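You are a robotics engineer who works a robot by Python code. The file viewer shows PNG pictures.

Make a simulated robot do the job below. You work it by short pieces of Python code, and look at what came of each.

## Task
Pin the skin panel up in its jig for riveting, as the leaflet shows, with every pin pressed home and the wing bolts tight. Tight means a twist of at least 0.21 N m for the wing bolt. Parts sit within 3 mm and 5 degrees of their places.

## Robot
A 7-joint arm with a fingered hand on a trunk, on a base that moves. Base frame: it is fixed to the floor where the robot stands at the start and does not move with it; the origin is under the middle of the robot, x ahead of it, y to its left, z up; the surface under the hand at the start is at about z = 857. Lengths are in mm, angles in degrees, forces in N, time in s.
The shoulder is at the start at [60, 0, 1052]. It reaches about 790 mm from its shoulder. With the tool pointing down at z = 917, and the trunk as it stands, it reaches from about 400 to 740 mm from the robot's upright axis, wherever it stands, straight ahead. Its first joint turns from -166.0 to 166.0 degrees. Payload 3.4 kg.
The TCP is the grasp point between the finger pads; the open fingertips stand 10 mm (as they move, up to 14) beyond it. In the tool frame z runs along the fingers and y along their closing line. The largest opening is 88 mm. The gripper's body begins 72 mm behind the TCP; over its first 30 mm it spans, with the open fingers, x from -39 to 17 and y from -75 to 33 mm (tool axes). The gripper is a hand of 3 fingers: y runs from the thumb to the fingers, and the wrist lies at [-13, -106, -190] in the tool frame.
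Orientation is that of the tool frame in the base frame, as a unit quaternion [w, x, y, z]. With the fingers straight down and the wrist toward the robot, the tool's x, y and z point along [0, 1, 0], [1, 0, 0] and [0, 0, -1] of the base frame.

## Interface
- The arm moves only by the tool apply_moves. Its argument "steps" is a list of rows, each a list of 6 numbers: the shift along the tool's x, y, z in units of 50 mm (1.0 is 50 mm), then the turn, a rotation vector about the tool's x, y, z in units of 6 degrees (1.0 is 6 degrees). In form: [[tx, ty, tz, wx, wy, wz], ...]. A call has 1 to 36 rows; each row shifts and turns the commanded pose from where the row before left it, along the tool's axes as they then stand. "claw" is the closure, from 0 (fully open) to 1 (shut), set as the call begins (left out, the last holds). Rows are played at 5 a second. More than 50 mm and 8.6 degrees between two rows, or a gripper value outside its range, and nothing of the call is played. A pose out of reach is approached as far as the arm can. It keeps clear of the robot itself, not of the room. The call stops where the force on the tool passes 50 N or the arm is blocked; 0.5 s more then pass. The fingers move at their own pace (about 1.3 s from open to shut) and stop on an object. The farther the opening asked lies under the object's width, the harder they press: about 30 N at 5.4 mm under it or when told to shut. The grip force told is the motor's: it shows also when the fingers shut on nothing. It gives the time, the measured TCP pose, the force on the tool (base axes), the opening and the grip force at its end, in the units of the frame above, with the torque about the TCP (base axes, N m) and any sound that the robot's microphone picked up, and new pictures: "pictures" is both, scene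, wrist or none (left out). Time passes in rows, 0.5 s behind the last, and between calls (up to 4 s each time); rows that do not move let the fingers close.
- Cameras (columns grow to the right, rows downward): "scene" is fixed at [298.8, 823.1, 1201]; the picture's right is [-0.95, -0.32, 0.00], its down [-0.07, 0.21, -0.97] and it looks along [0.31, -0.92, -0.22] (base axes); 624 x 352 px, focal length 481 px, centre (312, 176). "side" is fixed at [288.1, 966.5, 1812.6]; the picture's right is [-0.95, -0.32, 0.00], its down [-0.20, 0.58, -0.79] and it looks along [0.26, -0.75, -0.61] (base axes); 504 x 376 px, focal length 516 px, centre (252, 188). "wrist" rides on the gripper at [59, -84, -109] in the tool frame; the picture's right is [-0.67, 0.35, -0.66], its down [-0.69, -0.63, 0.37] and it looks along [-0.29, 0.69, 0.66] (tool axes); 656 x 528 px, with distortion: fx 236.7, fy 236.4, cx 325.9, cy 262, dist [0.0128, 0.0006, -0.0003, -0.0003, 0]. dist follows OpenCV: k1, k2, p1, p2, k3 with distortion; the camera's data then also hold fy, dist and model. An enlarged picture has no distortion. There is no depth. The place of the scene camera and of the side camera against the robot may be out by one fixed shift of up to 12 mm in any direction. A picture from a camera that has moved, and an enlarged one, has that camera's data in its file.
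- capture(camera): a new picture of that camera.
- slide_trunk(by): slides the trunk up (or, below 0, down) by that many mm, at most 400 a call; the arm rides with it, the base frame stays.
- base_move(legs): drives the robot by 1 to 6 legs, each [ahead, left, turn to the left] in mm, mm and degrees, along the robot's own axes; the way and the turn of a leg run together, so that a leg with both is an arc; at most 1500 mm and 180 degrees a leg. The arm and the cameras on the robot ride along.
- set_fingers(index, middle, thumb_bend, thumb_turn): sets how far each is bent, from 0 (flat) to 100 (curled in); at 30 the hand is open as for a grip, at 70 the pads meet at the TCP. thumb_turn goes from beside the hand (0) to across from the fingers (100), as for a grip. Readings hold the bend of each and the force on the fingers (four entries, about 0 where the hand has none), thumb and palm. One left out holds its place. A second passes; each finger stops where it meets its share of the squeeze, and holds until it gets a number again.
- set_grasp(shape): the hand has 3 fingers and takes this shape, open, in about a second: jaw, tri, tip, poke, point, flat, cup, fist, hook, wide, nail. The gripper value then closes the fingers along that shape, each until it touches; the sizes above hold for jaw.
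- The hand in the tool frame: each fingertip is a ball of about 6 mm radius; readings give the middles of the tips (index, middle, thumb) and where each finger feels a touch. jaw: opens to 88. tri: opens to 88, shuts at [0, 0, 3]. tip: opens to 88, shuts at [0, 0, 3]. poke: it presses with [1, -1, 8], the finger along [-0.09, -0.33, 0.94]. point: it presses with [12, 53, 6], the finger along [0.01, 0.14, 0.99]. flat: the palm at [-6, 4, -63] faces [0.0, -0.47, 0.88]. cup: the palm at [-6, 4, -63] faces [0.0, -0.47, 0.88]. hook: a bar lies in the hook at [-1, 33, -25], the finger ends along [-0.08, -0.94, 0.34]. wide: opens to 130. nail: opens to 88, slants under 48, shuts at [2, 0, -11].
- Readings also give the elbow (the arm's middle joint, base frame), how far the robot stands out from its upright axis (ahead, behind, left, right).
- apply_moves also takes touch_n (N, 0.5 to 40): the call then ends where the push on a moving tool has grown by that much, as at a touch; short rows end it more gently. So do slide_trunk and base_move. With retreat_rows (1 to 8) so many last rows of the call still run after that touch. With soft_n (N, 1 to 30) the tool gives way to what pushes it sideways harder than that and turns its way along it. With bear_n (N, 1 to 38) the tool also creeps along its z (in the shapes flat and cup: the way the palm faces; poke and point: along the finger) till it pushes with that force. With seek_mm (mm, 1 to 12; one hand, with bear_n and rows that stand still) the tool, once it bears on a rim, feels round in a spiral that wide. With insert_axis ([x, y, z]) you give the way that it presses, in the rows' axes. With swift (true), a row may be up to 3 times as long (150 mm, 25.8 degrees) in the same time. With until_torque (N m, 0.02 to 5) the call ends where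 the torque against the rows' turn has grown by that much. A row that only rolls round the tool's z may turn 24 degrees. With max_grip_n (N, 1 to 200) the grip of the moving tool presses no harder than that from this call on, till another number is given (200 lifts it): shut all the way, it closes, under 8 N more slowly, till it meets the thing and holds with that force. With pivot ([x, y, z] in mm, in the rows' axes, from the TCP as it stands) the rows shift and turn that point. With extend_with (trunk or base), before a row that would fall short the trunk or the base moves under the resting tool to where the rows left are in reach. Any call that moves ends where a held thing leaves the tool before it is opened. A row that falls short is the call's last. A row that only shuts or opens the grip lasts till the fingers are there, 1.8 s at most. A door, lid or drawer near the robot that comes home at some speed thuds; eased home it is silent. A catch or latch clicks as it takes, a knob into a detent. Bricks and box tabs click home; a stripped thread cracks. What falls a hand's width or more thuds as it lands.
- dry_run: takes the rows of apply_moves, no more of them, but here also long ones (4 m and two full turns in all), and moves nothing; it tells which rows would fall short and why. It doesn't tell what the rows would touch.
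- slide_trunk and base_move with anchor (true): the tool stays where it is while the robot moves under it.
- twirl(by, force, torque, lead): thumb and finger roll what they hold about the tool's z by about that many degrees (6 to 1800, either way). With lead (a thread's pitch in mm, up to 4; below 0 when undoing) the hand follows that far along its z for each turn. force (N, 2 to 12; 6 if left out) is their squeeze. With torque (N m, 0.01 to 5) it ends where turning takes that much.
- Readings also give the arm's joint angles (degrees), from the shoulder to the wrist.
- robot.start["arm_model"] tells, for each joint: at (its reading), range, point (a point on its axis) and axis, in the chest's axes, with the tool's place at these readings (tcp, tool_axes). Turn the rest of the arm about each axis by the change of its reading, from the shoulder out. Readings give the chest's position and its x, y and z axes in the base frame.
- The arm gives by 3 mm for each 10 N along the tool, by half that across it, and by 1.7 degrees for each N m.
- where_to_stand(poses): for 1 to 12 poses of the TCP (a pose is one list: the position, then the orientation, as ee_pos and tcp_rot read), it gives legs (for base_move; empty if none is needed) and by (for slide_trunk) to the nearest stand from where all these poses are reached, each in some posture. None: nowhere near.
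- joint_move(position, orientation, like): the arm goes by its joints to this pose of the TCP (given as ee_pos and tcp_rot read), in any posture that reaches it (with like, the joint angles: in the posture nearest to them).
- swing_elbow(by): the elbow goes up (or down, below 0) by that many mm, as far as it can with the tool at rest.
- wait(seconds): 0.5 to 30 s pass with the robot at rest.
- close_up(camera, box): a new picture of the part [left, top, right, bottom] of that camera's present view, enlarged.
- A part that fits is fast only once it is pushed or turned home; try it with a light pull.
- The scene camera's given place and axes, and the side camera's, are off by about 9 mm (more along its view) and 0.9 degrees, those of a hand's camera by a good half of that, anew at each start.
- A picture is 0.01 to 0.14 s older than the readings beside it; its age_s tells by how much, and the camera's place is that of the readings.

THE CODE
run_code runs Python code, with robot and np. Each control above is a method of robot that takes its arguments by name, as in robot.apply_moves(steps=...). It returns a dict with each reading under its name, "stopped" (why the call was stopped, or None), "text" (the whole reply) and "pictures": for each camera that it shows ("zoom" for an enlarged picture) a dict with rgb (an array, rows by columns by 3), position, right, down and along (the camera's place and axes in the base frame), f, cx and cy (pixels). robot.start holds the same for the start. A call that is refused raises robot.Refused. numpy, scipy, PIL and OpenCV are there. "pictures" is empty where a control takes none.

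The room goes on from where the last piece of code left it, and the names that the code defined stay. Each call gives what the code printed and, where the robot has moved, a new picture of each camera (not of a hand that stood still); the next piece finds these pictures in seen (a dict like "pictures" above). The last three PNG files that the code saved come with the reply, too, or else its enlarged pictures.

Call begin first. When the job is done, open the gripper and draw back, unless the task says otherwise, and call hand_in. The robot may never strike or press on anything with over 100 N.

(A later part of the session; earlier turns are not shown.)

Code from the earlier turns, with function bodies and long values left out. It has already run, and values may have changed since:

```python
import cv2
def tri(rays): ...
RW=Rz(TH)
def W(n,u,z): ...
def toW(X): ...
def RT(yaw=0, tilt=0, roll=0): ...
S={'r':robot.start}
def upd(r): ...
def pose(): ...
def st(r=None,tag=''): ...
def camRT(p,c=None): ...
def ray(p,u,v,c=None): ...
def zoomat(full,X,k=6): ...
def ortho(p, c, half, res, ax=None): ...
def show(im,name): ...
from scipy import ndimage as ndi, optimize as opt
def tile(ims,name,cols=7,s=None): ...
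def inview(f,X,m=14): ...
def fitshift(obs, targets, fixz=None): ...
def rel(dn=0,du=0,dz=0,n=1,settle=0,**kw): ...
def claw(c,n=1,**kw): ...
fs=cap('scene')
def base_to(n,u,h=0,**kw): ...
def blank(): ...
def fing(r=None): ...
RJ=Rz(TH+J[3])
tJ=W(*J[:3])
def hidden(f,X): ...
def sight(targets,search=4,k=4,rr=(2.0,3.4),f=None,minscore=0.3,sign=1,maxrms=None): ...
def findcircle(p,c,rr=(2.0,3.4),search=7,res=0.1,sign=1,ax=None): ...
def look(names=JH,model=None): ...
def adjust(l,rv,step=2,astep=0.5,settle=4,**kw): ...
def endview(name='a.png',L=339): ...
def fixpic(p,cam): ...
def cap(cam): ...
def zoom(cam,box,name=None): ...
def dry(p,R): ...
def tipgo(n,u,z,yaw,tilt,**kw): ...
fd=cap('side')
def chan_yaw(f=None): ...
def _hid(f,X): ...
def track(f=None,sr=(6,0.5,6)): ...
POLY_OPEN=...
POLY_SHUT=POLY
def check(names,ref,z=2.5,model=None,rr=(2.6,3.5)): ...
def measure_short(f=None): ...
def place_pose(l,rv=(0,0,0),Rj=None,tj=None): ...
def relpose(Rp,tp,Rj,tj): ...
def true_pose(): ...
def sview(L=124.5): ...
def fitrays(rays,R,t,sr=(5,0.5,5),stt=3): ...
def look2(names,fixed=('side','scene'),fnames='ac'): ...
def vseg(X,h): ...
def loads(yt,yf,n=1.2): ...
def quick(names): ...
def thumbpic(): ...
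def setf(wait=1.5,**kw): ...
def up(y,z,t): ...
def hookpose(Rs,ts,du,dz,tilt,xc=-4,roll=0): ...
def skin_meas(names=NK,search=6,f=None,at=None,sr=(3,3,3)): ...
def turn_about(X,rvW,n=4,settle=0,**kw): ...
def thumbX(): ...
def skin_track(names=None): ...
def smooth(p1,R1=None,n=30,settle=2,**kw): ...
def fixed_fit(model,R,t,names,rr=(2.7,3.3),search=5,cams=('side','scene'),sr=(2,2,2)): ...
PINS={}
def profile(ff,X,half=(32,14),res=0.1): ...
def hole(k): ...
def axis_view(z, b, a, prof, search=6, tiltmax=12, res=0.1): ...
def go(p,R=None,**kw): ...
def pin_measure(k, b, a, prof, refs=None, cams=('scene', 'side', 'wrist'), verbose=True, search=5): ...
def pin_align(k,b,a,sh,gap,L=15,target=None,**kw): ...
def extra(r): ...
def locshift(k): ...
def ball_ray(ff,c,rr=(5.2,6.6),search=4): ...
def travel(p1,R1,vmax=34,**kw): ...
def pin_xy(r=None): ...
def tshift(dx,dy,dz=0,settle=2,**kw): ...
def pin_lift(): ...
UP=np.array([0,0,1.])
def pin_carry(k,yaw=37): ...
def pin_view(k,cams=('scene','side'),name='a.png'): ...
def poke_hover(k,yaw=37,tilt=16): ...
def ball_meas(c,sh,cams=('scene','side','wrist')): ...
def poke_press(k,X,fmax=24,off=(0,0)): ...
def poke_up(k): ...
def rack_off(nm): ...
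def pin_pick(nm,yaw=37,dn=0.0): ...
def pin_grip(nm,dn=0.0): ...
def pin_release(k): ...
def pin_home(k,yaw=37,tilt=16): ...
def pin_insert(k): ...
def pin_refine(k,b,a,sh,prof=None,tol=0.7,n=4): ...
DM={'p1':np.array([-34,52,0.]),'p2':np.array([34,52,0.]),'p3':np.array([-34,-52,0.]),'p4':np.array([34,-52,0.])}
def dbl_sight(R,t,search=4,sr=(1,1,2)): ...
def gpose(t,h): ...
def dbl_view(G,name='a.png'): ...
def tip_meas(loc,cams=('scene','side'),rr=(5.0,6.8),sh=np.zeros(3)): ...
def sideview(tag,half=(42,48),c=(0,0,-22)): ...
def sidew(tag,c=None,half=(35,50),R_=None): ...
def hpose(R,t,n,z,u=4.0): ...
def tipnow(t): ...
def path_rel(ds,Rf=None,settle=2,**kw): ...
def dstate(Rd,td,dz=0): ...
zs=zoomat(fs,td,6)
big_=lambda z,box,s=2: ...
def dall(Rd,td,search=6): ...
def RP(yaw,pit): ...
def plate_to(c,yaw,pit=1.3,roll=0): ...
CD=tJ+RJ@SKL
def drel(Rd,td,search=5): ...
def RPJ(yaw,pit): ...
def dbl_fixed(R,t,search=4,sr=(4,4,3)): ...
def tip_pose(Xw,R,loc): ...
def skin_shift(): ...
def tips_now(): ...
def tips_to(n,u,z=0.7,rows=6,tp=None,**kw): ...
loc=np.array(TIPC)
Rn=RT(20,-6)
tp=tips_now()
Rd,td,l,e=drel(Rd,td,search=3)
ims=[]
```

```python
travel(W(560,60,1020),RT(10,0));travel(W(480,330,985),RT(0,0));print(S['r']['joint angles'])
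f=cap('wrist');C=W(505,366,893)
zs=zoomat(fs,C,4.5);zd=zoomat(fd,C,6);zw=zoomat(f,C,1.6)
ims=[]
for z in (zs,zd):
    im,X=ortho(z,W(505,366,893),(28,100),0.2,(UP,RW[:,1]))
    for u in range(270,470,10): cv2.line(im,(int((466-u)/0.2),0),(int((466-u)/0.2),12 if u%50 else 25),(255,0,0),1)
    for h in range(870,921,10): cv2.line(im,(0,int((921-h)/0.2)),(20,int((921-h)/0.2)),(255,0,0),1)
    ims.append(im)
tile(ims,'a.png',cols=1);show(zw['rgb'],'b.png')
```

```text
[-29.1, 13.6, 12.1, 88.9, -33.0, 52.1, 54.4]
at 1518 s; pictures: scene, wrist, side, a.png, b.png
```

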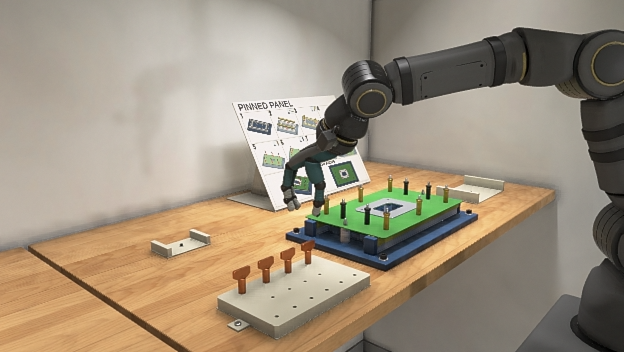

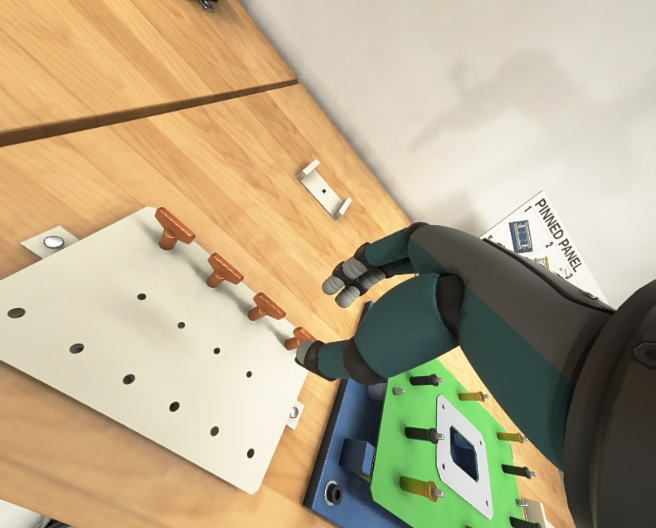

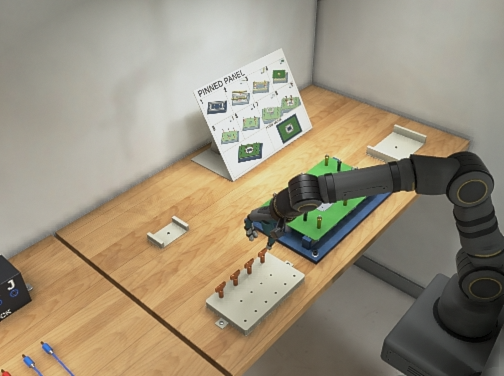

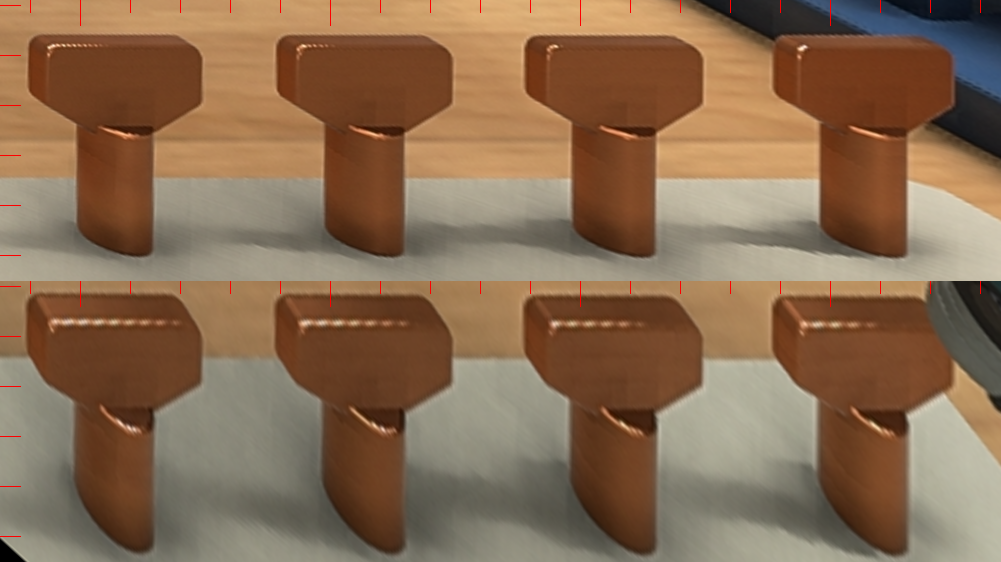

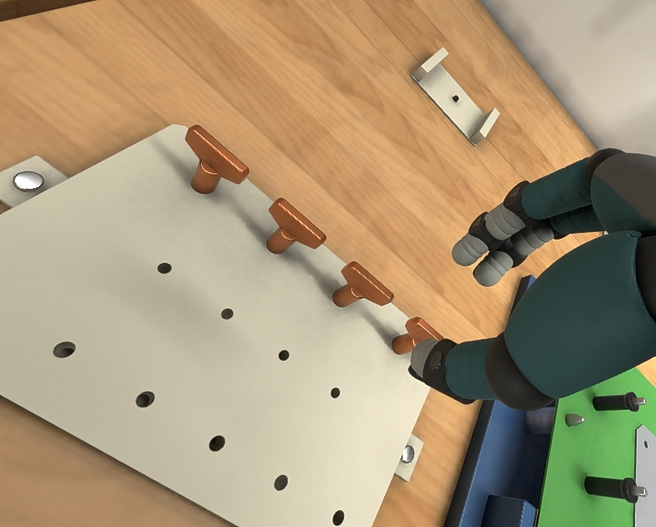

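```python
RH={'g%d'%i:PINS['g%d'%i]-[0,0,33] for i in range(6)};RH.update({'k%d'%i:PINS['k%d'%i]-[0,0,33] for i in range(4)})
def rack_shift(f):
    T={k:X for k,X in RH.items() if inview(f,X,25) and not _hid(f,X)};T=dict(list(T.items())[::-1][:6])
    o=sight(T,f=f,rr=(2.0,3.2),search=4,k=3,minscore=0.5)
    sh,e=fitshift(o,T);return sh,e,len(o)
# refine the rack holes with the side camera
o=sight(RH,f=fd,k=6,rr=(2.0,3.2),search=4,minscore=0.5,maxrms=0.2);o2=sight(RH,f=fs,k=6,rr=(2.0,3.2),search=4,minscore=0.5,maxrms=0.25)
for k in RH:
    if k in o and k in o2:
        X,e=tri([ray(o[k]['p'],*o[k]['uv']),ray(o2[k]['p'],*o2[k]['uv'])]);print(k,toW(X).round(2),np.round(e,2),round(o[k]['r'],2))
sh,e,n=rack_shift(f);print(toW(sh),e,n)
WB={}
for i,u in enumerate((293.5,343.3,393,443)):
    b=W(505,u,872.5);pl=[]
    for ff,off in ((fs,0),(fd,0),(f,sh)):
        if ff is f and i==0: continue
        z=zoomat(ff,b+off+[0,0,15],6);d=axis_view(z,b+off,UP,[(2,13,5.6)],tiltmax=0.5,search=4);pl.append((d['n'],d['o']-off,d['score']))
    A=np.array([q[0][:2] for q in pl]);B=np.array([q[0]@q[1]-q[0][2]*880 for q in pl]);x=np.linalg.lstsq(A,B,rcond=None)[0]
    WB[i]=np.array([x[0],x[1],872.5]);print(i,toW(WB[i]),(A@x-B).round(2),[round(q[2],2) for q in pl])
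blank()
```

```text
g0 [417.2  276.16 871.61] [0.05 0.05] 3.0
g1 [417.29 312.18 871.62] [0.05 0.05] 3.0
g2 [417.36 348.17 871.62] [0.06 0.06] 3.01
g3 [417.36 384.27 871.71] [0.05 0.05] 3.04
g4 [417.4  420.29 871.75] [0.07 0.07] 3.05
g5 [417.49 456.29 871.76] [0.05 0.05] 3.03
k0 [462.26 312.07 871.62] [0.04 0.04] 2.61
k1 [462.3  348.1  871.67] [0.05 0.05] 2.62
k2 [462.34 384.17 871.72] [0.04 0.04] 2.62
k3 [462.42 420.16 871.72] [0.04 0.04] 2.63
[ 0.93 -0.08 -0.57] 0.20666493808696207 6
0 [505.  293.5 872.5] [-0. -0.] [np.float64(0.87), np.float64(0.83)]
1 [507.44 340.91 872.5 ] [ 0.03 -0.03 -0.  ] [np.float64(0.85), np.float64(0.83), np.float64(0.67)]
2 [506.86 391.67 872.5 ] [-0.09  0.08  0.  ] [np.float64(0.83), np.float64(0.79), np.float64(0.68)]
3 [506.77 441.71 872.5 ] [-0.04  0.04  0.  ] [np.float64(0.82), np.float64(0.76), np.float64(0.66)]
at 1518 s; pictures: z.png
```

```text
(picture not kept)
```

```python
RH={'g%d'%i:W(417.35,276.2+36.02*i,871.7) for i in range(6)};RH.update({'k%d'%i:W(462.33,312.1+36.02*i,871.7) for i in range(4)})
WB={i:W(507.3,291.2+50*i,871.7) for i in range(4)}
base_to(42,10)
TB=3.0
def bolt_hover(i,yaw=0):
    Rt=RT(yaw,TB);P=WB[i]
    travel(P+[0,0,120],Rt,claw=0.66);print(S['r']['joint angles'])
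    go(P+[0,0,62],Rt,step=12,settle=2)
    sh,e,n=rack_shift(cap('wrist'));print('sh',toW(sh),round(e,2),n)
    tgt=P+sh+[0,0,36]-Rt@np.array([-0.5,0,0])
    r=go(tgt,Rt,step=4,settle=2,touch_n=3);st()
    if r['stopped']: raise RuntimeError('touch')
    sh,e,n=rack_shift(cap('wrist'));p,R=pose();c=R.T@(P+sh+[0,0,33]-p);print('bolt in tool',c.round(2),round(e,2),n)
    if np.hypot(c[0]+0.5,c[1])>0.9 or abs(c[2]-3)>1.2:
        tshift(0.8*(c[0]+0.5),0.8*c[1],0.8*(c[2]-3))
        sh,e,n=rack_shift(cap('wrist'));p,R=pose();c=R.T@(P+sh+[0,0,33]-p);print('bolt in tool',c.round(2))
bolt_hover(0)
r=claw(1,5,max_grip_n=12);st();fing()
dbl_view(WB[0]+[0,0,30])
```

```text
base [42.4  9.3 -0.6] None
[-31.9, 10.8, 12.5, 92.2, -37.2, 51.9, 59.9]
sh [ 0.17 -0.89 -1.91] 0.09 6
 W [508.  290.3 908.3] ypr [ 0.1  3.  -0.2] F [ 0.4  0.4 -0.4] M [0.01 0.   0.01] w 28.2 gf 0.1 stop: None 
bolt in tool [ 0.49 -0.71  4.72] 0.07 5
bolt in tool [-0.57 -0.44  3.36]
 W [507.3 293.  907.2] ypr [ 0.1  3.  -0.1] F [0.6 0.4 0.7] M [ 0.01 -0.01 -0.01] w 0.1 gf 12.0 stop: None 
   tips [[3.1, 0.5, 3.5], [-10.1, 3.9, 3.7], [-2.2, -10.5, 3.2]] ff [10.2, 3.1, 0.0, 0.0, 13.0, 0.1] touch [[2.3, -2.0, 2.9], [-9.9, 0.0, 2.9], [-1.0, -5.7, 2.9]] bend [70.0, 71.0, 68.0, 100.0]
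at 1527 s; pictures: scene, wrist, side, a.png
```

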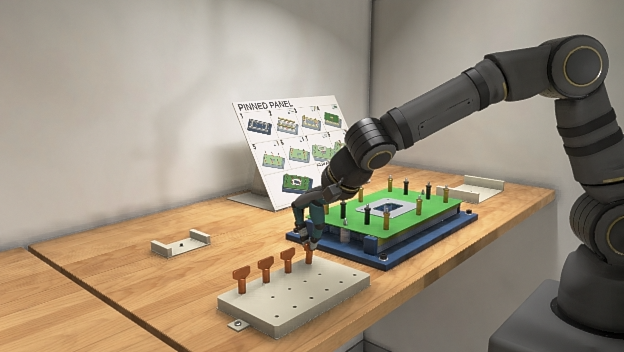

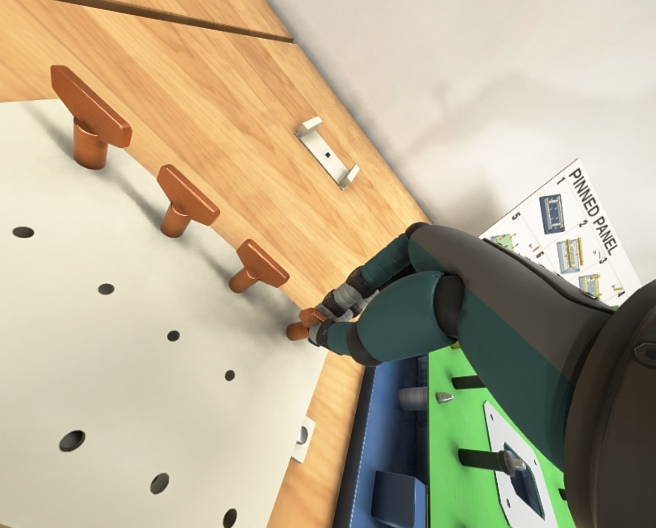

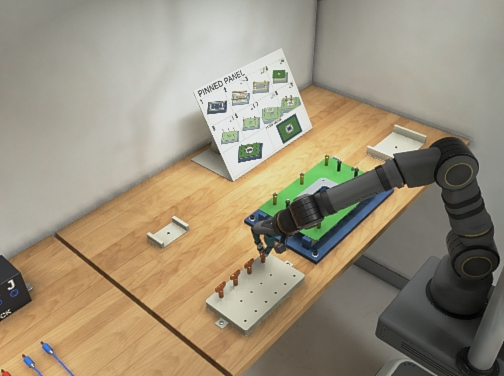

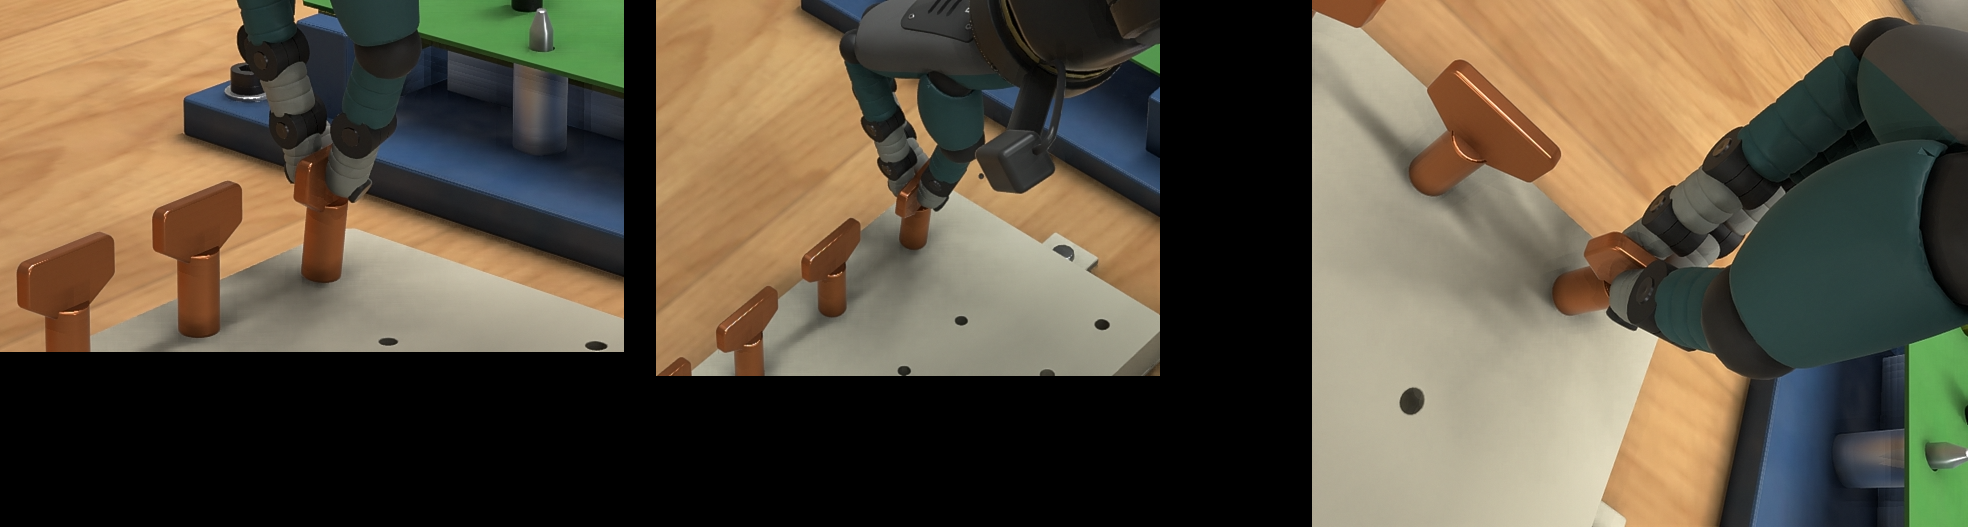

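```python
claw(0.66,3);rel(dz=30,n=3);upd(robot.set_grasp(shape='tri'));claw(0.68,4);POLY=POLY_SHUT
def bolt_down(i,yaw=0,y0=0.0):
    Rt=RT(yaw,TB);P=WB[i]
    sh,e,n=rack_shift(cap('wrist'));print('sh',toW(sh),round(e,2),n)
    tgt=P+sh+[0,0,36]-Rt@np.array([0,y0,0])
    r=go(tgt,Rt,step=4,settle=2,touch_n=3);st()
    if r['stopped']: raise RuntimeError('touch')
    for it in range(2):
        sh,e,n=rack_shift(cap('wrist'));p,R=pose();c=R.T@(P+sh+[0,0,33]-p);print('bolt in tool',c.round(2),round(e,2),n)
        if np.hypot(c[0],c[1]-y0)<0.9 and abs(c[2]-3)<1.2: break
        tshift(0.8*c[0],0.8*(c[1]-y0),0.8*(c[2]-3))
bolt_down(0,y0=-1.0)
r=claw(1,6,max_grip_n=7);st();fing()
r=claw(1,3,max_grip_n=11);st();fing()
dbl_view(WB[0]+[0,0,30])
```

```text
sh [ 0.01 -0.61 -1.12] 0.1 6
 W [508.4 290.2 906.9] ypr [ 0.1  3.  -0.2] F [ 0.4 -0.3  0.5] M [0.01 0.03 0.02] w 28.2 gf 0.1 stop: None 
bolt in tool [ 0.86 -1.89  3.35] 0.06 5
bolt in tool [ 0.66 -0.65  3.02] 0.1 5
 W [507.9 290.4 907.2] ypr [ 0.1  3.  -0.1] F [0.  0.2 0.5] M [ 0.05 -0.01 -0.02] w 0.0 gf 7.0 stop: None 
   tips [[6.7, 1.7, 2.9], [-8.0, 4.8, 2.4], [-0.7, -10.3, 3.1]] ff [5.3, 2.4, 0.1, 0.1, 7.5, 0.0] touch [[6.5, -2.2, 2.8], [-8.8, 1.0, 2.8], [-0.2, -6.1, 2.8]] bend [69.0, 70.0, 68.0, 100.0]
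 W [507.9 290.4 907. ] ypr [ 0.1  3.  -0.1] F [-0.2  0.2  0.2] M [ 0.04  0.01 -0.03] w 0.0 gf 11.4 stop: None 
   tips [[6.7, 1.7, 2.9], [-7.7, 5.3, 2.5], [-0.2, -8.7, 2.2]] ff [7.1, 3.9, 0.0, 0.1, 10.8, 0.0] touch [[6.6, -2.5, 3.4], [-7.5, 0.7, 3.5], [0.4, -5.7, 1.9]] bend [69.0, 70.0, 67.0, 100.0]
at 1539 s; pictures: scene, wrist, side, a.png
```

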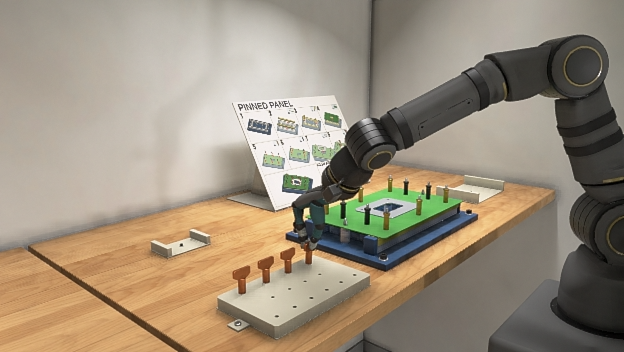

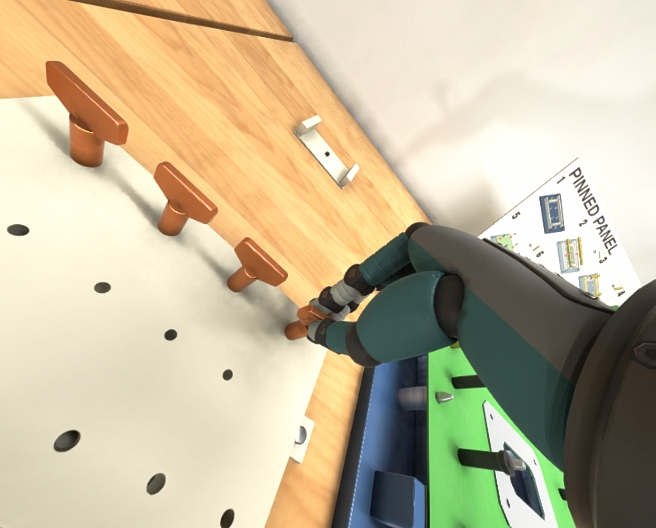

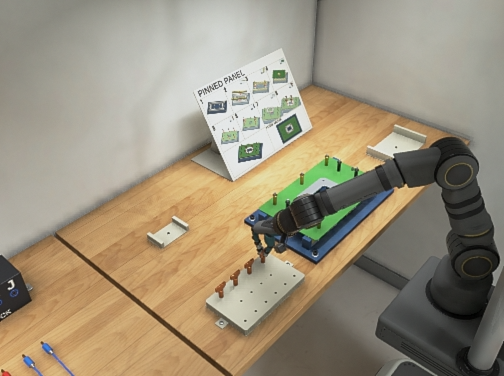

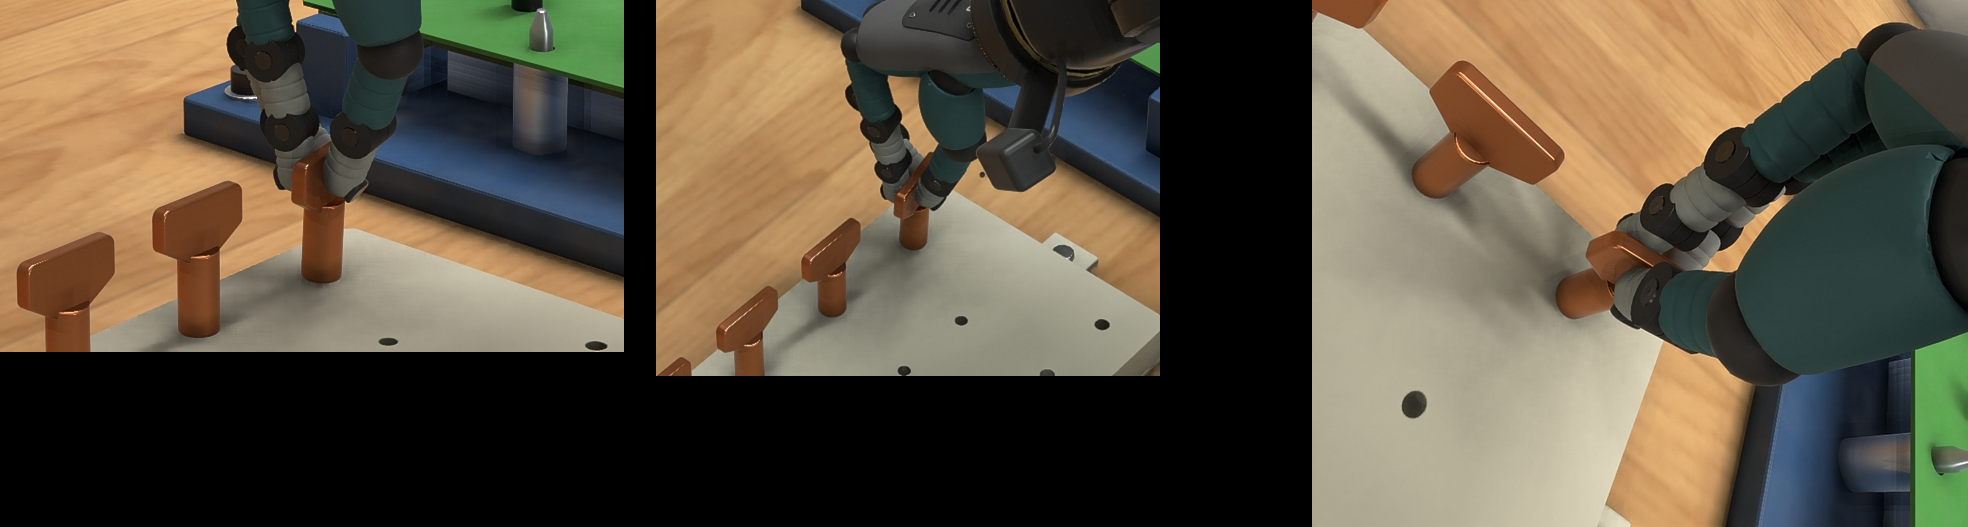

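```python
r=rel(dz=24,n=8,touch_n=5);st();fing()
if not r['stopped']:
    r=rel(dz=20,n=4,settle=2);st();fing()
    p,R=pose();b=p+R@[0,-3,3]-[0,0,33];ims=[]
    for ff in (fs,fd,cap('wrist')):
        z=zoomat(ff,b+[0,0,10],6 if ff['cam']!='wrist' else 5);o_,_,_=camRT(z);v=b-o_;v/=np.linalg.norm(v);left=np.cross(UP,v);left/=np.linalg.norm(left)
        im,X=ortho(z,b+[0,0,10],(36,20),0.1,(UP,left))
        for h in range(-25,41,5): cv2.line(im,(0,int((46-h)/0.1)),(40 if h==0 else 15,int((46-h)/0.1)),(255,0,0),1)
        ims.append(im)
    tile(ims,'a.png')
```

```text
W [508.6 291.4 930.6] ypr [ 0.1  3.  -0.1] F [-0.2  0.1 -0.1] M [-0.06 -0.02  0.02] w 0.0 gf 11.3 stop: None 
   tips [[6.7, 1.7, 2.9], [-7.7, 5.3, 2.5], [-0.2, -8.7, 2.2]] ff [7.1, 3.9, 0.1, 0.0, 10.9, 0.1] touch [[5.7, -1.2, 2.9], [-7.8, 1.0, 3.1], [0.3, -4.0, 1.9]] bend [69.0, 70.0, 68.0, 100.0]
 W [508.4 289.9 951.5] ypr [ 0.1  3.  -0.1] F [-0.   0.1 -0.8] M [-0.02  0.01  0.01] w 0.0 gf 10.9 stop: None 
   tips [[8.0, 2.0, 4.0], [-8.1, 4.6, 3.3], [-0.2, -8.7, 2.2]] ff [7.2, 4.2, 0.1, 0.1, 11.3, 0.0] touch [[7.1, -0.8, 2.9], [-8.3, 2.5, 3.3], [0.9, -6.1, 2.8]] bend [68.0, 70.0, 68.0, 100.0]
at 1542 s; pictures: scene, wrist, side, a.png
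```

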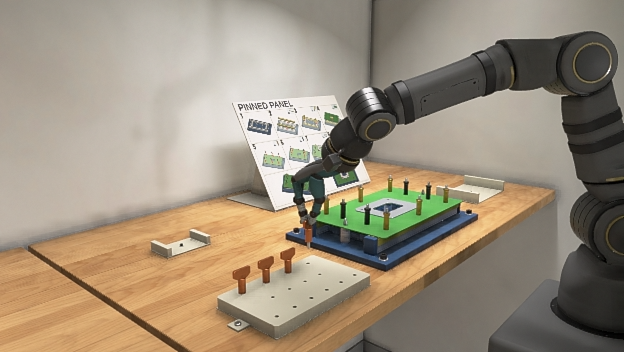

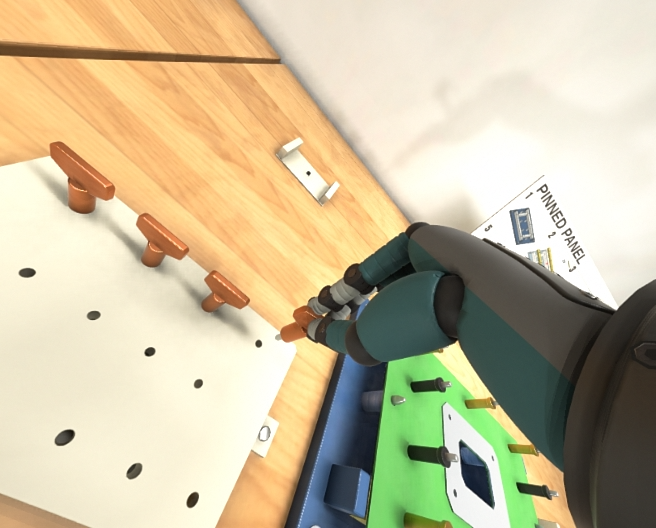

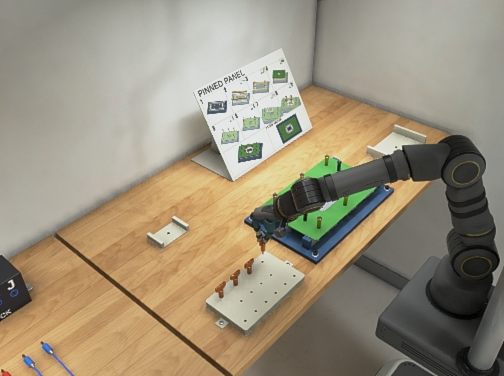

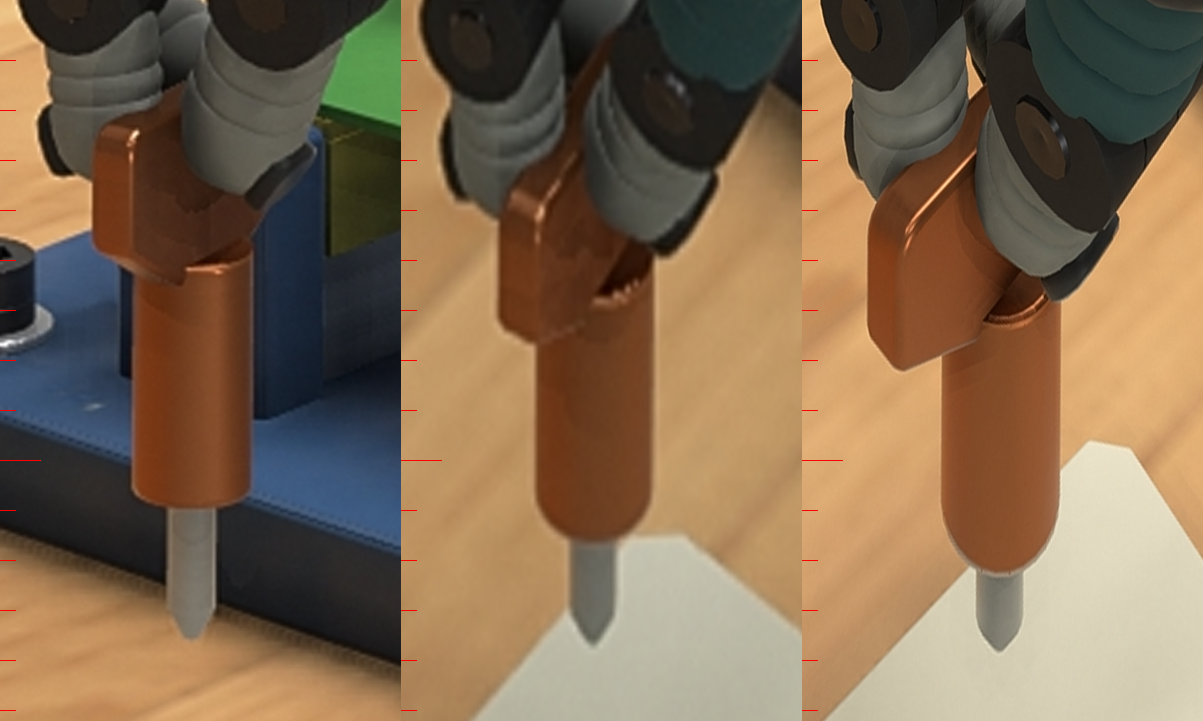

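```python
PROF_B=[(-11,-6,2.35),(1,15,5.9)]
BOLTED=set()
def dhole(k): return td+Rd@DM[k]
def post(k): return tJ+RJ@np.array([DM[k][0],DM[k][1],6.66])
def btarget(k): return 0.5*(dhole(k)+post(k))
def dshift(f=None):
    f=f or cap('wrist');T={n:dhole(n) for n in DM if n not in BOLTED};T={n:X for n,X in T.items() if inview(f,X,20) and not _hid(f,X)}
    o=sight(T,f=f,rr=(2.7,3.3),search=3.5,k=3,minscore=0.45)
    if len(o)>=2: return fitshift(o,T)[0],len(o)
    if len(o)==1: return fitshift(o,T,fixz=-0.8)[0],1
    return np.array([0,0,-0.8]),0
def bolt_measure(k,b,a,cams=('scene','side','wrist'),search=5):
    f=cap('wrist');sh,nr=dshift(f);pl=[];ims=[]
    for cam in cams:
        ff={'side':fd,'scene':fs,'wrist':f}[cam];off=sh if cam=='wrist' else 0
        z=zoomat(ff,b+off+a*5,6);d=axis_view(z,b+off,a,PROF_B,search=search);d['o']=d['o']-off;d['cam']=cam;pl.append(d);ims.append(d['vis'])
    def res(x):
        return np.array([d['n']@(np.array([x[0]+x[2]*h,x[1]+x[3]*h,b[2]+h])-d['o'])/(0.3 if d['cam']=='side' else 0.15) for d in pl for h in (-9,14)])
    r=opt.least_squares(res,[b[0],b[1],0,0],loss='soft_l1');x=r.x
    b2=np.array([x[0],x[1],b[2]]);a2=np.array([x[2],x[3],1]);a2/=np.linalg.norm(a2)
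    S['pinvis']=np.hstack(ims)
    print('bolt tip-hole',toW(b2-15*a2-btarget(k)),'tilt',np.degrees(toW(a2)[:2]),'scores',[round(float(d['score']),2) for d in pl],'res',np.abs(r.fun).max().round(1),'refs',nr,'sh',toW(sh))
    return b2,a2,sh
def bolt_carry(k,yaw):
    Rt=RT(yaw,TB);h=btarget(k);p,R=pose()
    if p[2]<1000: go(np.array([p[0],p[1],1012.]),R,step=15,settle=0)
    travel(np.array([h[0],h[1],1012.]),Rt,vmax=28)
    go(h+[0,0,38.7+15+9]-Rt@[0,-2,0],Rt,step=8,settle=2);st();fing();print(S['r']['joint angles'])
    p,R=pose();return bolt_measure(k,p+R@[0,-2,0]-[0,0,38.7-0.8],UP)
b,a,sh=bolt_carry('p4',75);show(S['pinvis'],'a.png')
```

```text
W [566.6 -51.3 964.4] ypr [75.   3.2 -0. ] F [0.5 0.2 0.7] M [ 0.   -0.01 -0.01] w 0.0 gf 10.9 stop: None 
   tips [[7.3, 2.7, 4.3], [-6.5, 6.0, 3.2], [-0.9, -8.9, 2.6]] ff [8.4, 4.1, 0.0, 0.0, 12.4, 0.0] touch [[5.9, -0.7, 3.7], [-7.3, 1.7, 2.8], [1.1, -4.8, 2.2]] bend [68.0, 70.0, 68.0, 100.0]
[16.0, 32.7, -9.2, 66.8, 44.5, 89.3, -103.4]
bolt tip-hole [-1.44  2.61  8.25] tilt [ 3.63 -4.61] scores [0.87, 0.84, 0.54] res 0.4 refs 4 sh [ 0.24  1.39 -0.14]
at 1551 s; pictures: scene, wrist, side, a.png
```

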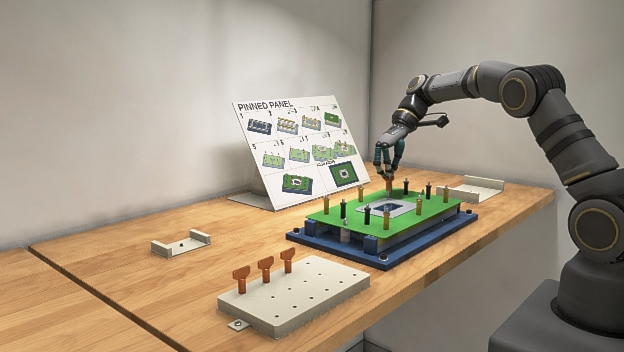

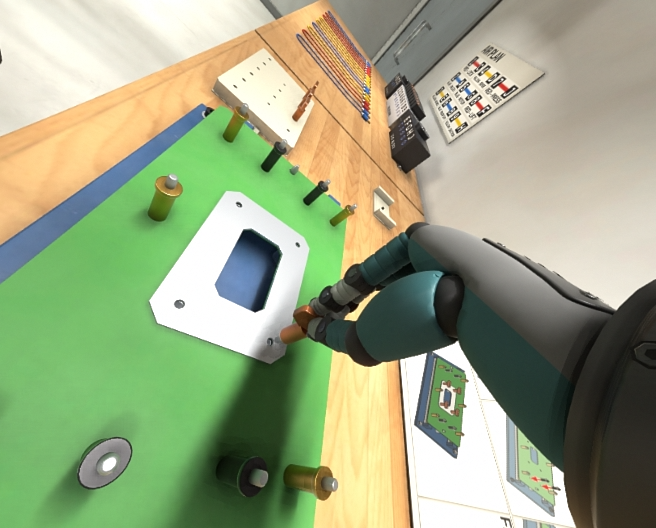

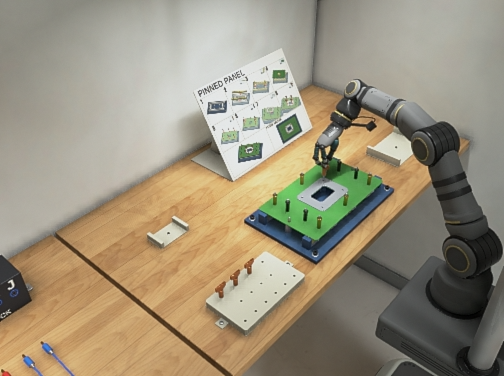

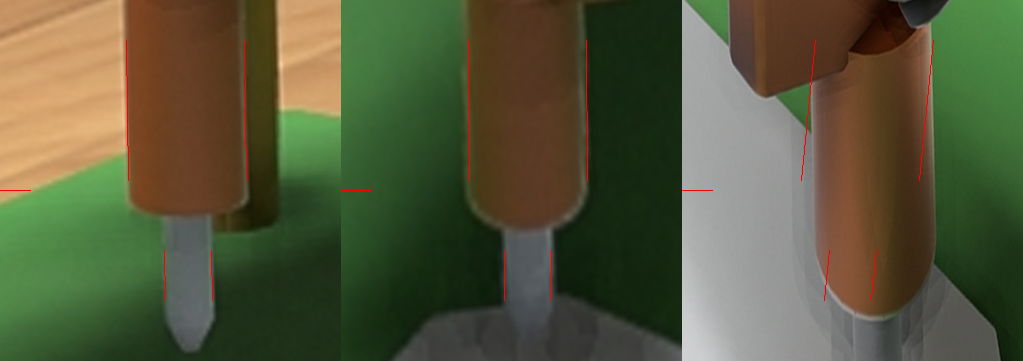

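```python
def bolt_measure(k,b,a,cams=('scene','side','wrist'),search=5):
    f=cap('wrist');sh,nr=dshift(f);pl=[];ims=[]
    for cam in cams:
        ff={'side':fd,'scene':fs,'wrist':f}[cam];off=sh if cam=='wrist' else 0
        prof={'scene':PROF_B,'side':[(-11,-6,2.35),(0,13,5.9)],'wrist':[(0.5,5,5.9),(5,11,5.9)]}[cam]
        z=zoomat(ff,b+off+a*5,6);d=axis_view(z,b+off,a,prof,search=search,tiltmax=7);d['o']=d['o']-off;d['cam']=cam;pl.append(d);ims.append(d['vis'])
    def res(x):
        return np.array([d['n']@(np.array([x[0]+x[2]*h,x[1]+x[3]*h,b[2]+h])-d['o'])/(0.3 if d['cam']=='side' else 0.15) for d in pl for h in ((0,11) if d['cam']=='wrist' else (-9,14))])
    r=opt.least_squares(res,[b[0],b[1],0,0],loss='soft_l1');x=r.x
    b2=np.array([x[0],x[1],b[2]]);a2=np.array([x[2],x[3],1]);a2/=np.linalg.norm(a2)
    hh=max(i.shape[0] for i in ims);S['pinvis']=np.hstack([np.pad(i,((hh-i.shape[0],0),(0,0),(0,0))) for i in ims])
    print('bolt tip-hole',toW(b2-15*a2-btarget(k)),'tilt',np.degrees(toW(a2)[:2]),'scores',[round(float(d['score']),2) for d in pl],'res',np.abs(r.fun).max().round(1),'refs',nr,'sh',toW(sh))
    return b2,a2,sh
def bolt_refine(k,b,a,sh,tol=0.6,n=4):
    for it in range(n):
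        d=b-15*a-btarget(k);tl=np.degrees(np.hypot(a[0],a[1]))
        if np.hypot(d[0],d[1])<tol and tl<1.5 and d[2]<4: return b,a,sh
        if tl<1.4 and d[2]<4:
            dd=toW(d)*0.65;rel(dn=-dd[0],du=-dd[1],settle=2);b=b-0.65*np.array([d[0],d[1],0])
        else: b,a=pin_align(k,b,a,sh,3,target=btarget(k))
        b,a,sh=bolt_measure(k,b,a)
    d=b-15*a-btarget(k)
    if np.hypot(d[0],d[1])>1.1: raise RuntimeError('not aligned')
    return b,a,sh
b,a,sh=bolt_measure('p4',b-[0,0,0.9],UP);v0=S['pinvis']
b,a,sh=bolt_refine('p4',b,a,sh);st();tile([v0,S['pinvis']],'a.png',cols=1)
```

```text
bolt tip-hole [ 0.49 -0.42  7.27] tilt [-0.    1.06] scores [0.87, 0.83, 0.83] res 0.5 refs 4 sh [ 0.23  1.38 -0.12]
bolt tip-hole [-0.04 -1.44  3.  ] tilt [0.36 0.32] scores [0.88, 0.79, 0.81] res 1.0 refs 3 sh [ 1.17 -1.05 -1.  ]
bolt tip-hole [-0.83 -0.38  3.  ] tilt [0.38 0.31] scores [0.89, 0.78, 0.8] res 1.1 refs 3 sh [-0.42  0.66 -0.05]
bolt tip-hole [-0.77 -0.14  3.  ] tilt [0.36 0.33] scores [0.88, 0.77, 0.81] res 0.2 refs 3 sh [-0.43  0.61  0.01]
bolt tip-hole [-0.74 -0.18  3.  ] tilt [0.37 0.38] scores [0.88, 0.77, 0.81] res 0.9 refs 3 sh [-0.45  0.63 -0.05]
 W [565.4 -52.5 960.5] ypr [74.9  4.   0.2] F [-1.1  0.3 -0.5] M [-0.06 -0.    0.01] w 0.0 gf 11.2 stop: None
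at 1554 s; pictures: scene, wrist, side, a.png
```

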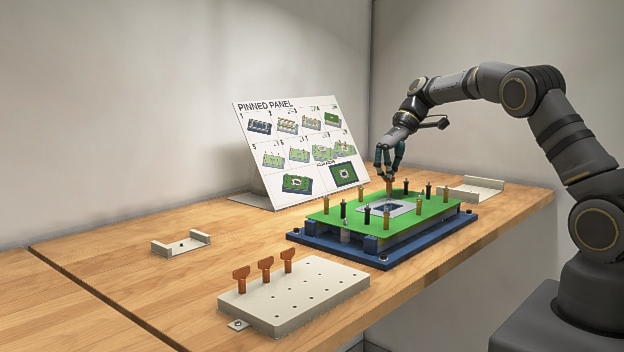

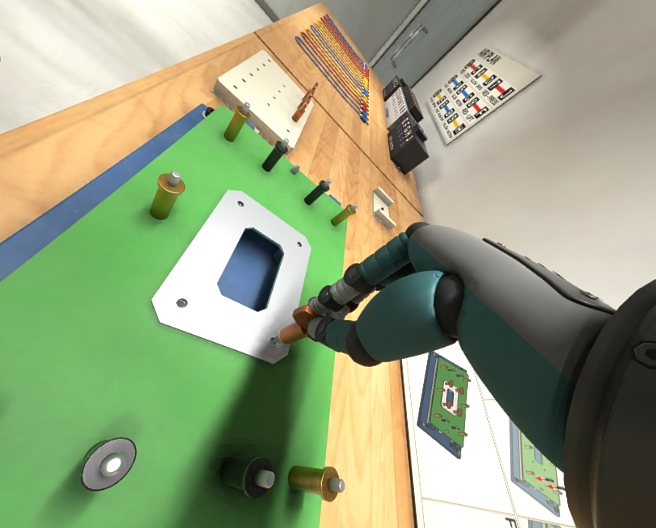

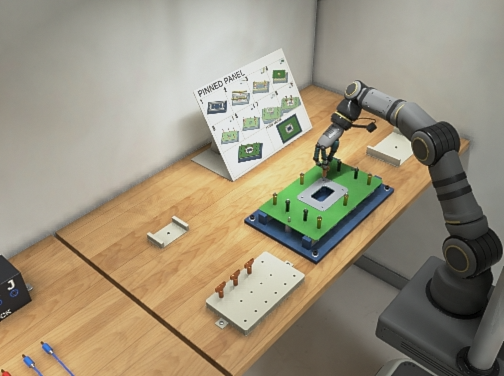

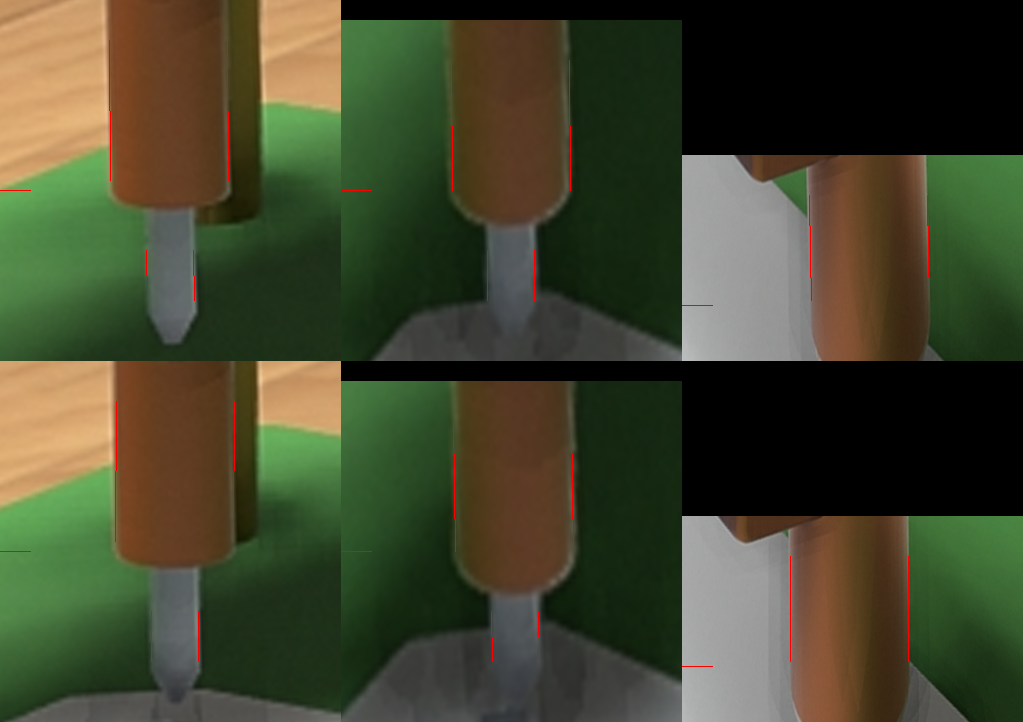

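```python
def bolt_view(k,name='a.png',cams=('scene','side')):
    ims=[]
    for cam in cams:
        ff={'scene':fs,'side':fd}.get(cam) or cap('wrist')
        b=btarget(k);z=zoomat(ff,b+[0,0,20],6 if cam!='wrist' else 4)
        o,_,_=camRT(z);v=b-o;v/=np.linalg.norm(v);left=np.cross(UP,v);left/=np.linalg.norm(left)
        im,X=ortho(z,b+[0,0,25],(33,24),0.15,(UP,left))
        for h in range(0,56,5): cv2.line(im,(0,int((58-h)/0.15)),(50 if h in(0,40) else 15,int((58-h)/0.15)),(255,0,0),1)
        ims.append(im)
    im=np.hstack(ims)
    if name: show(im,name)
    return im
def shoulder_h(k,guess=3,rng=4):
    # height of the bolt's shoulder over the doubler, from the body's lower outline in the scene picture
    b=btarget(k);z=zoomat(fs,b+[0,0,10],6);o,_,_=camRT(z);v=b-o;v/=np.linalg.norm(v);left=np.cross(UP,v);left/=np.linalg.norm(left)
    im,X=ortho(z,b+[0,0,5],(12,3),0.05,(UP,left));g=im.astype(float);red=(g[...,0]-g[...,1])/(g[...,0]+g[...,1]+1);pr=ndi.gaussian_filter1d(red[:,30:90].mean(1),2)
    hs=17-np.arange(len(pr))*0.05;top=np.median(pr[:60]);i=np.argmax((pr<0.5*top)&(np.arange(len(pr))>40))
    return hs[i]+5.9*abs(v[2])/np.hypot(v[0],v[1])
z0=pose()[0][2]
r=path_rel([(0.35,0.1,-1.2)]*2+[(0,0,-1.2)]*14,Rf=RW,settle=0,touch_n=3);st();fing();print('sunk',z0-pose()[0][2],extra(r).get('heard'))
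print('shoulder',shoulder_h('p4'));bolt_view('p4');
```

```text
STOPPED stopped in row 14: the force on the tool changed by as much as was asked; the commanded pose now lies on the row's line, as far along as the tool got
 W [565.9 -55.5 946.8] ypr [75.1  3.8  0.1] F [-2.  -2.2 -1. ] M [-0.    0.03  0.  ] w 0.0 gf 11.2 stop: stopped in row 14: the force on the tool changed by as much as was asked; the commanded pose now lies on the row's line, as far along as the tool got 
   tips [[8.1, 3.5, 4.0], [-6.5, 6.0, 3.2], [0.5, -9.0, 1.8]] ff [6.4, 3.9, 0.0, 0.0, 12.6, 0.0] touch [[7.3, -0.8, 3.4], [-8.1, 1.6, 2.7], [0.3, -5.2, 1.8]] bend [68.0, 70.0, 67.0, 100.0]
sunk 13.700000000000045 None
shoulder 3.681288983344865
at 1558 s; pictures: scene, wrist, side, a.png
```

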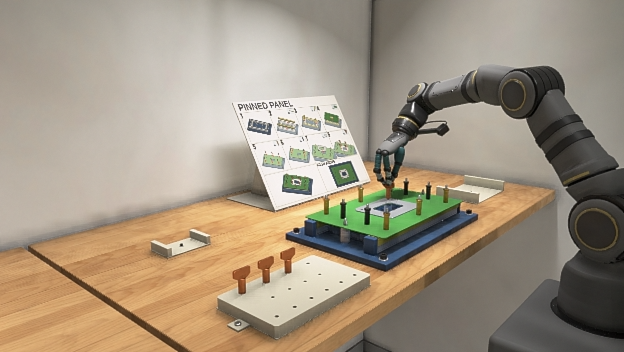

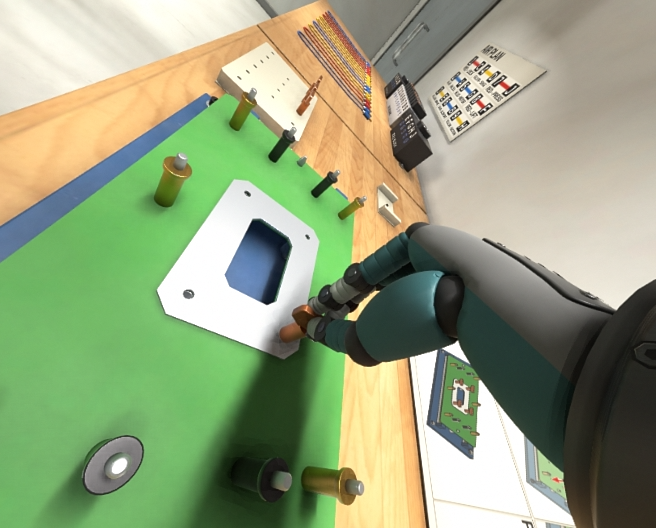

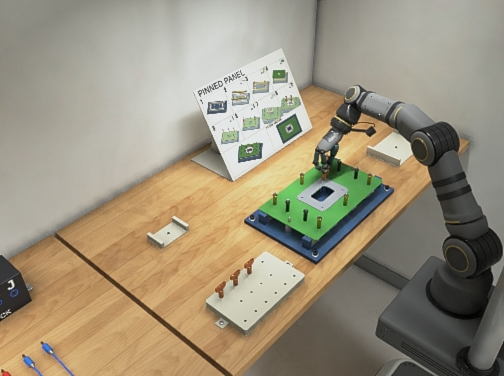

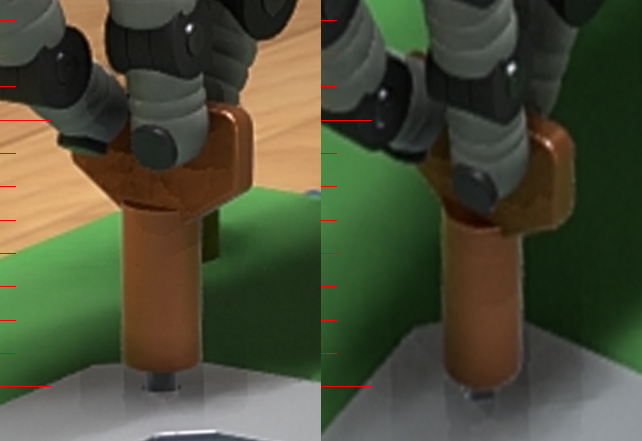

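```python
def axis_rob(k):
    sh,nr=dshift();return post(k)+np.array([sh[0],sh[1],0])
def turn(k,ang,X=None,per=6.0,dz=0,settle=1,**kw):
    # ang>0: anticlockwise seen from above
    p,R=pose();X=(axis_rob(k) if X is None else X).copy();X[2]=p[2]
    n=int(np.ceil(abs(ang)/per));rv=R.T@UP*ang/n/6;sv=R.T@UP*dz/n/50
    rows=[[float(x) for x in list(sv)+list(rv)]]*n+[[0]*6]*settle
    r=upd(robot.apply_moves(steps=rows,pivot=[float(x) for x in R.T@(X-p)],**kw));return r
X4=axis_rob('p4');p,R=pose();print('axis in tool',R.T@(np.array([X4[0],X4[1],p[2]-3])-p))
r=turn('p4',-72,X=X4,bear_n=3,until_torque=0.12);st();fing();print(extra(r),S['r']['joint angles'])
print('shoulder',shoulder_h('p4'));bolt_view('p4');
```

```text
axis in tool [ 0.46 -2.85  2.81]
 W [567.7 -55.9 945.4] ypr [3.2 3.9 0.3] F [-3.7 -1.6  2.9] M [0.02 0.03 0.05] w 0.0 gf 11.1 stop: None 
   tips [[7.2, 2.6, 3.0], [-6.5, 6.0, 3.2], [0.1, -9.0, 2.0]] ff [5.5, 4.7, 0.0, 0.0, 13.7, 0.0] touch [[6.4, -2.1, 3.1], [-8.2, 2.6, 3.0], [0.6, -5.8, 1.7]] bend [70.0, 70.0, 67.0, 100.0]
{} [-1.7, 5.9, -16.5, 107.4, 27.2, 30.3, -36.7]
shoulder 3.5812889833448653
at 1561 s; pictures: scene, wrist, side, a.png
```

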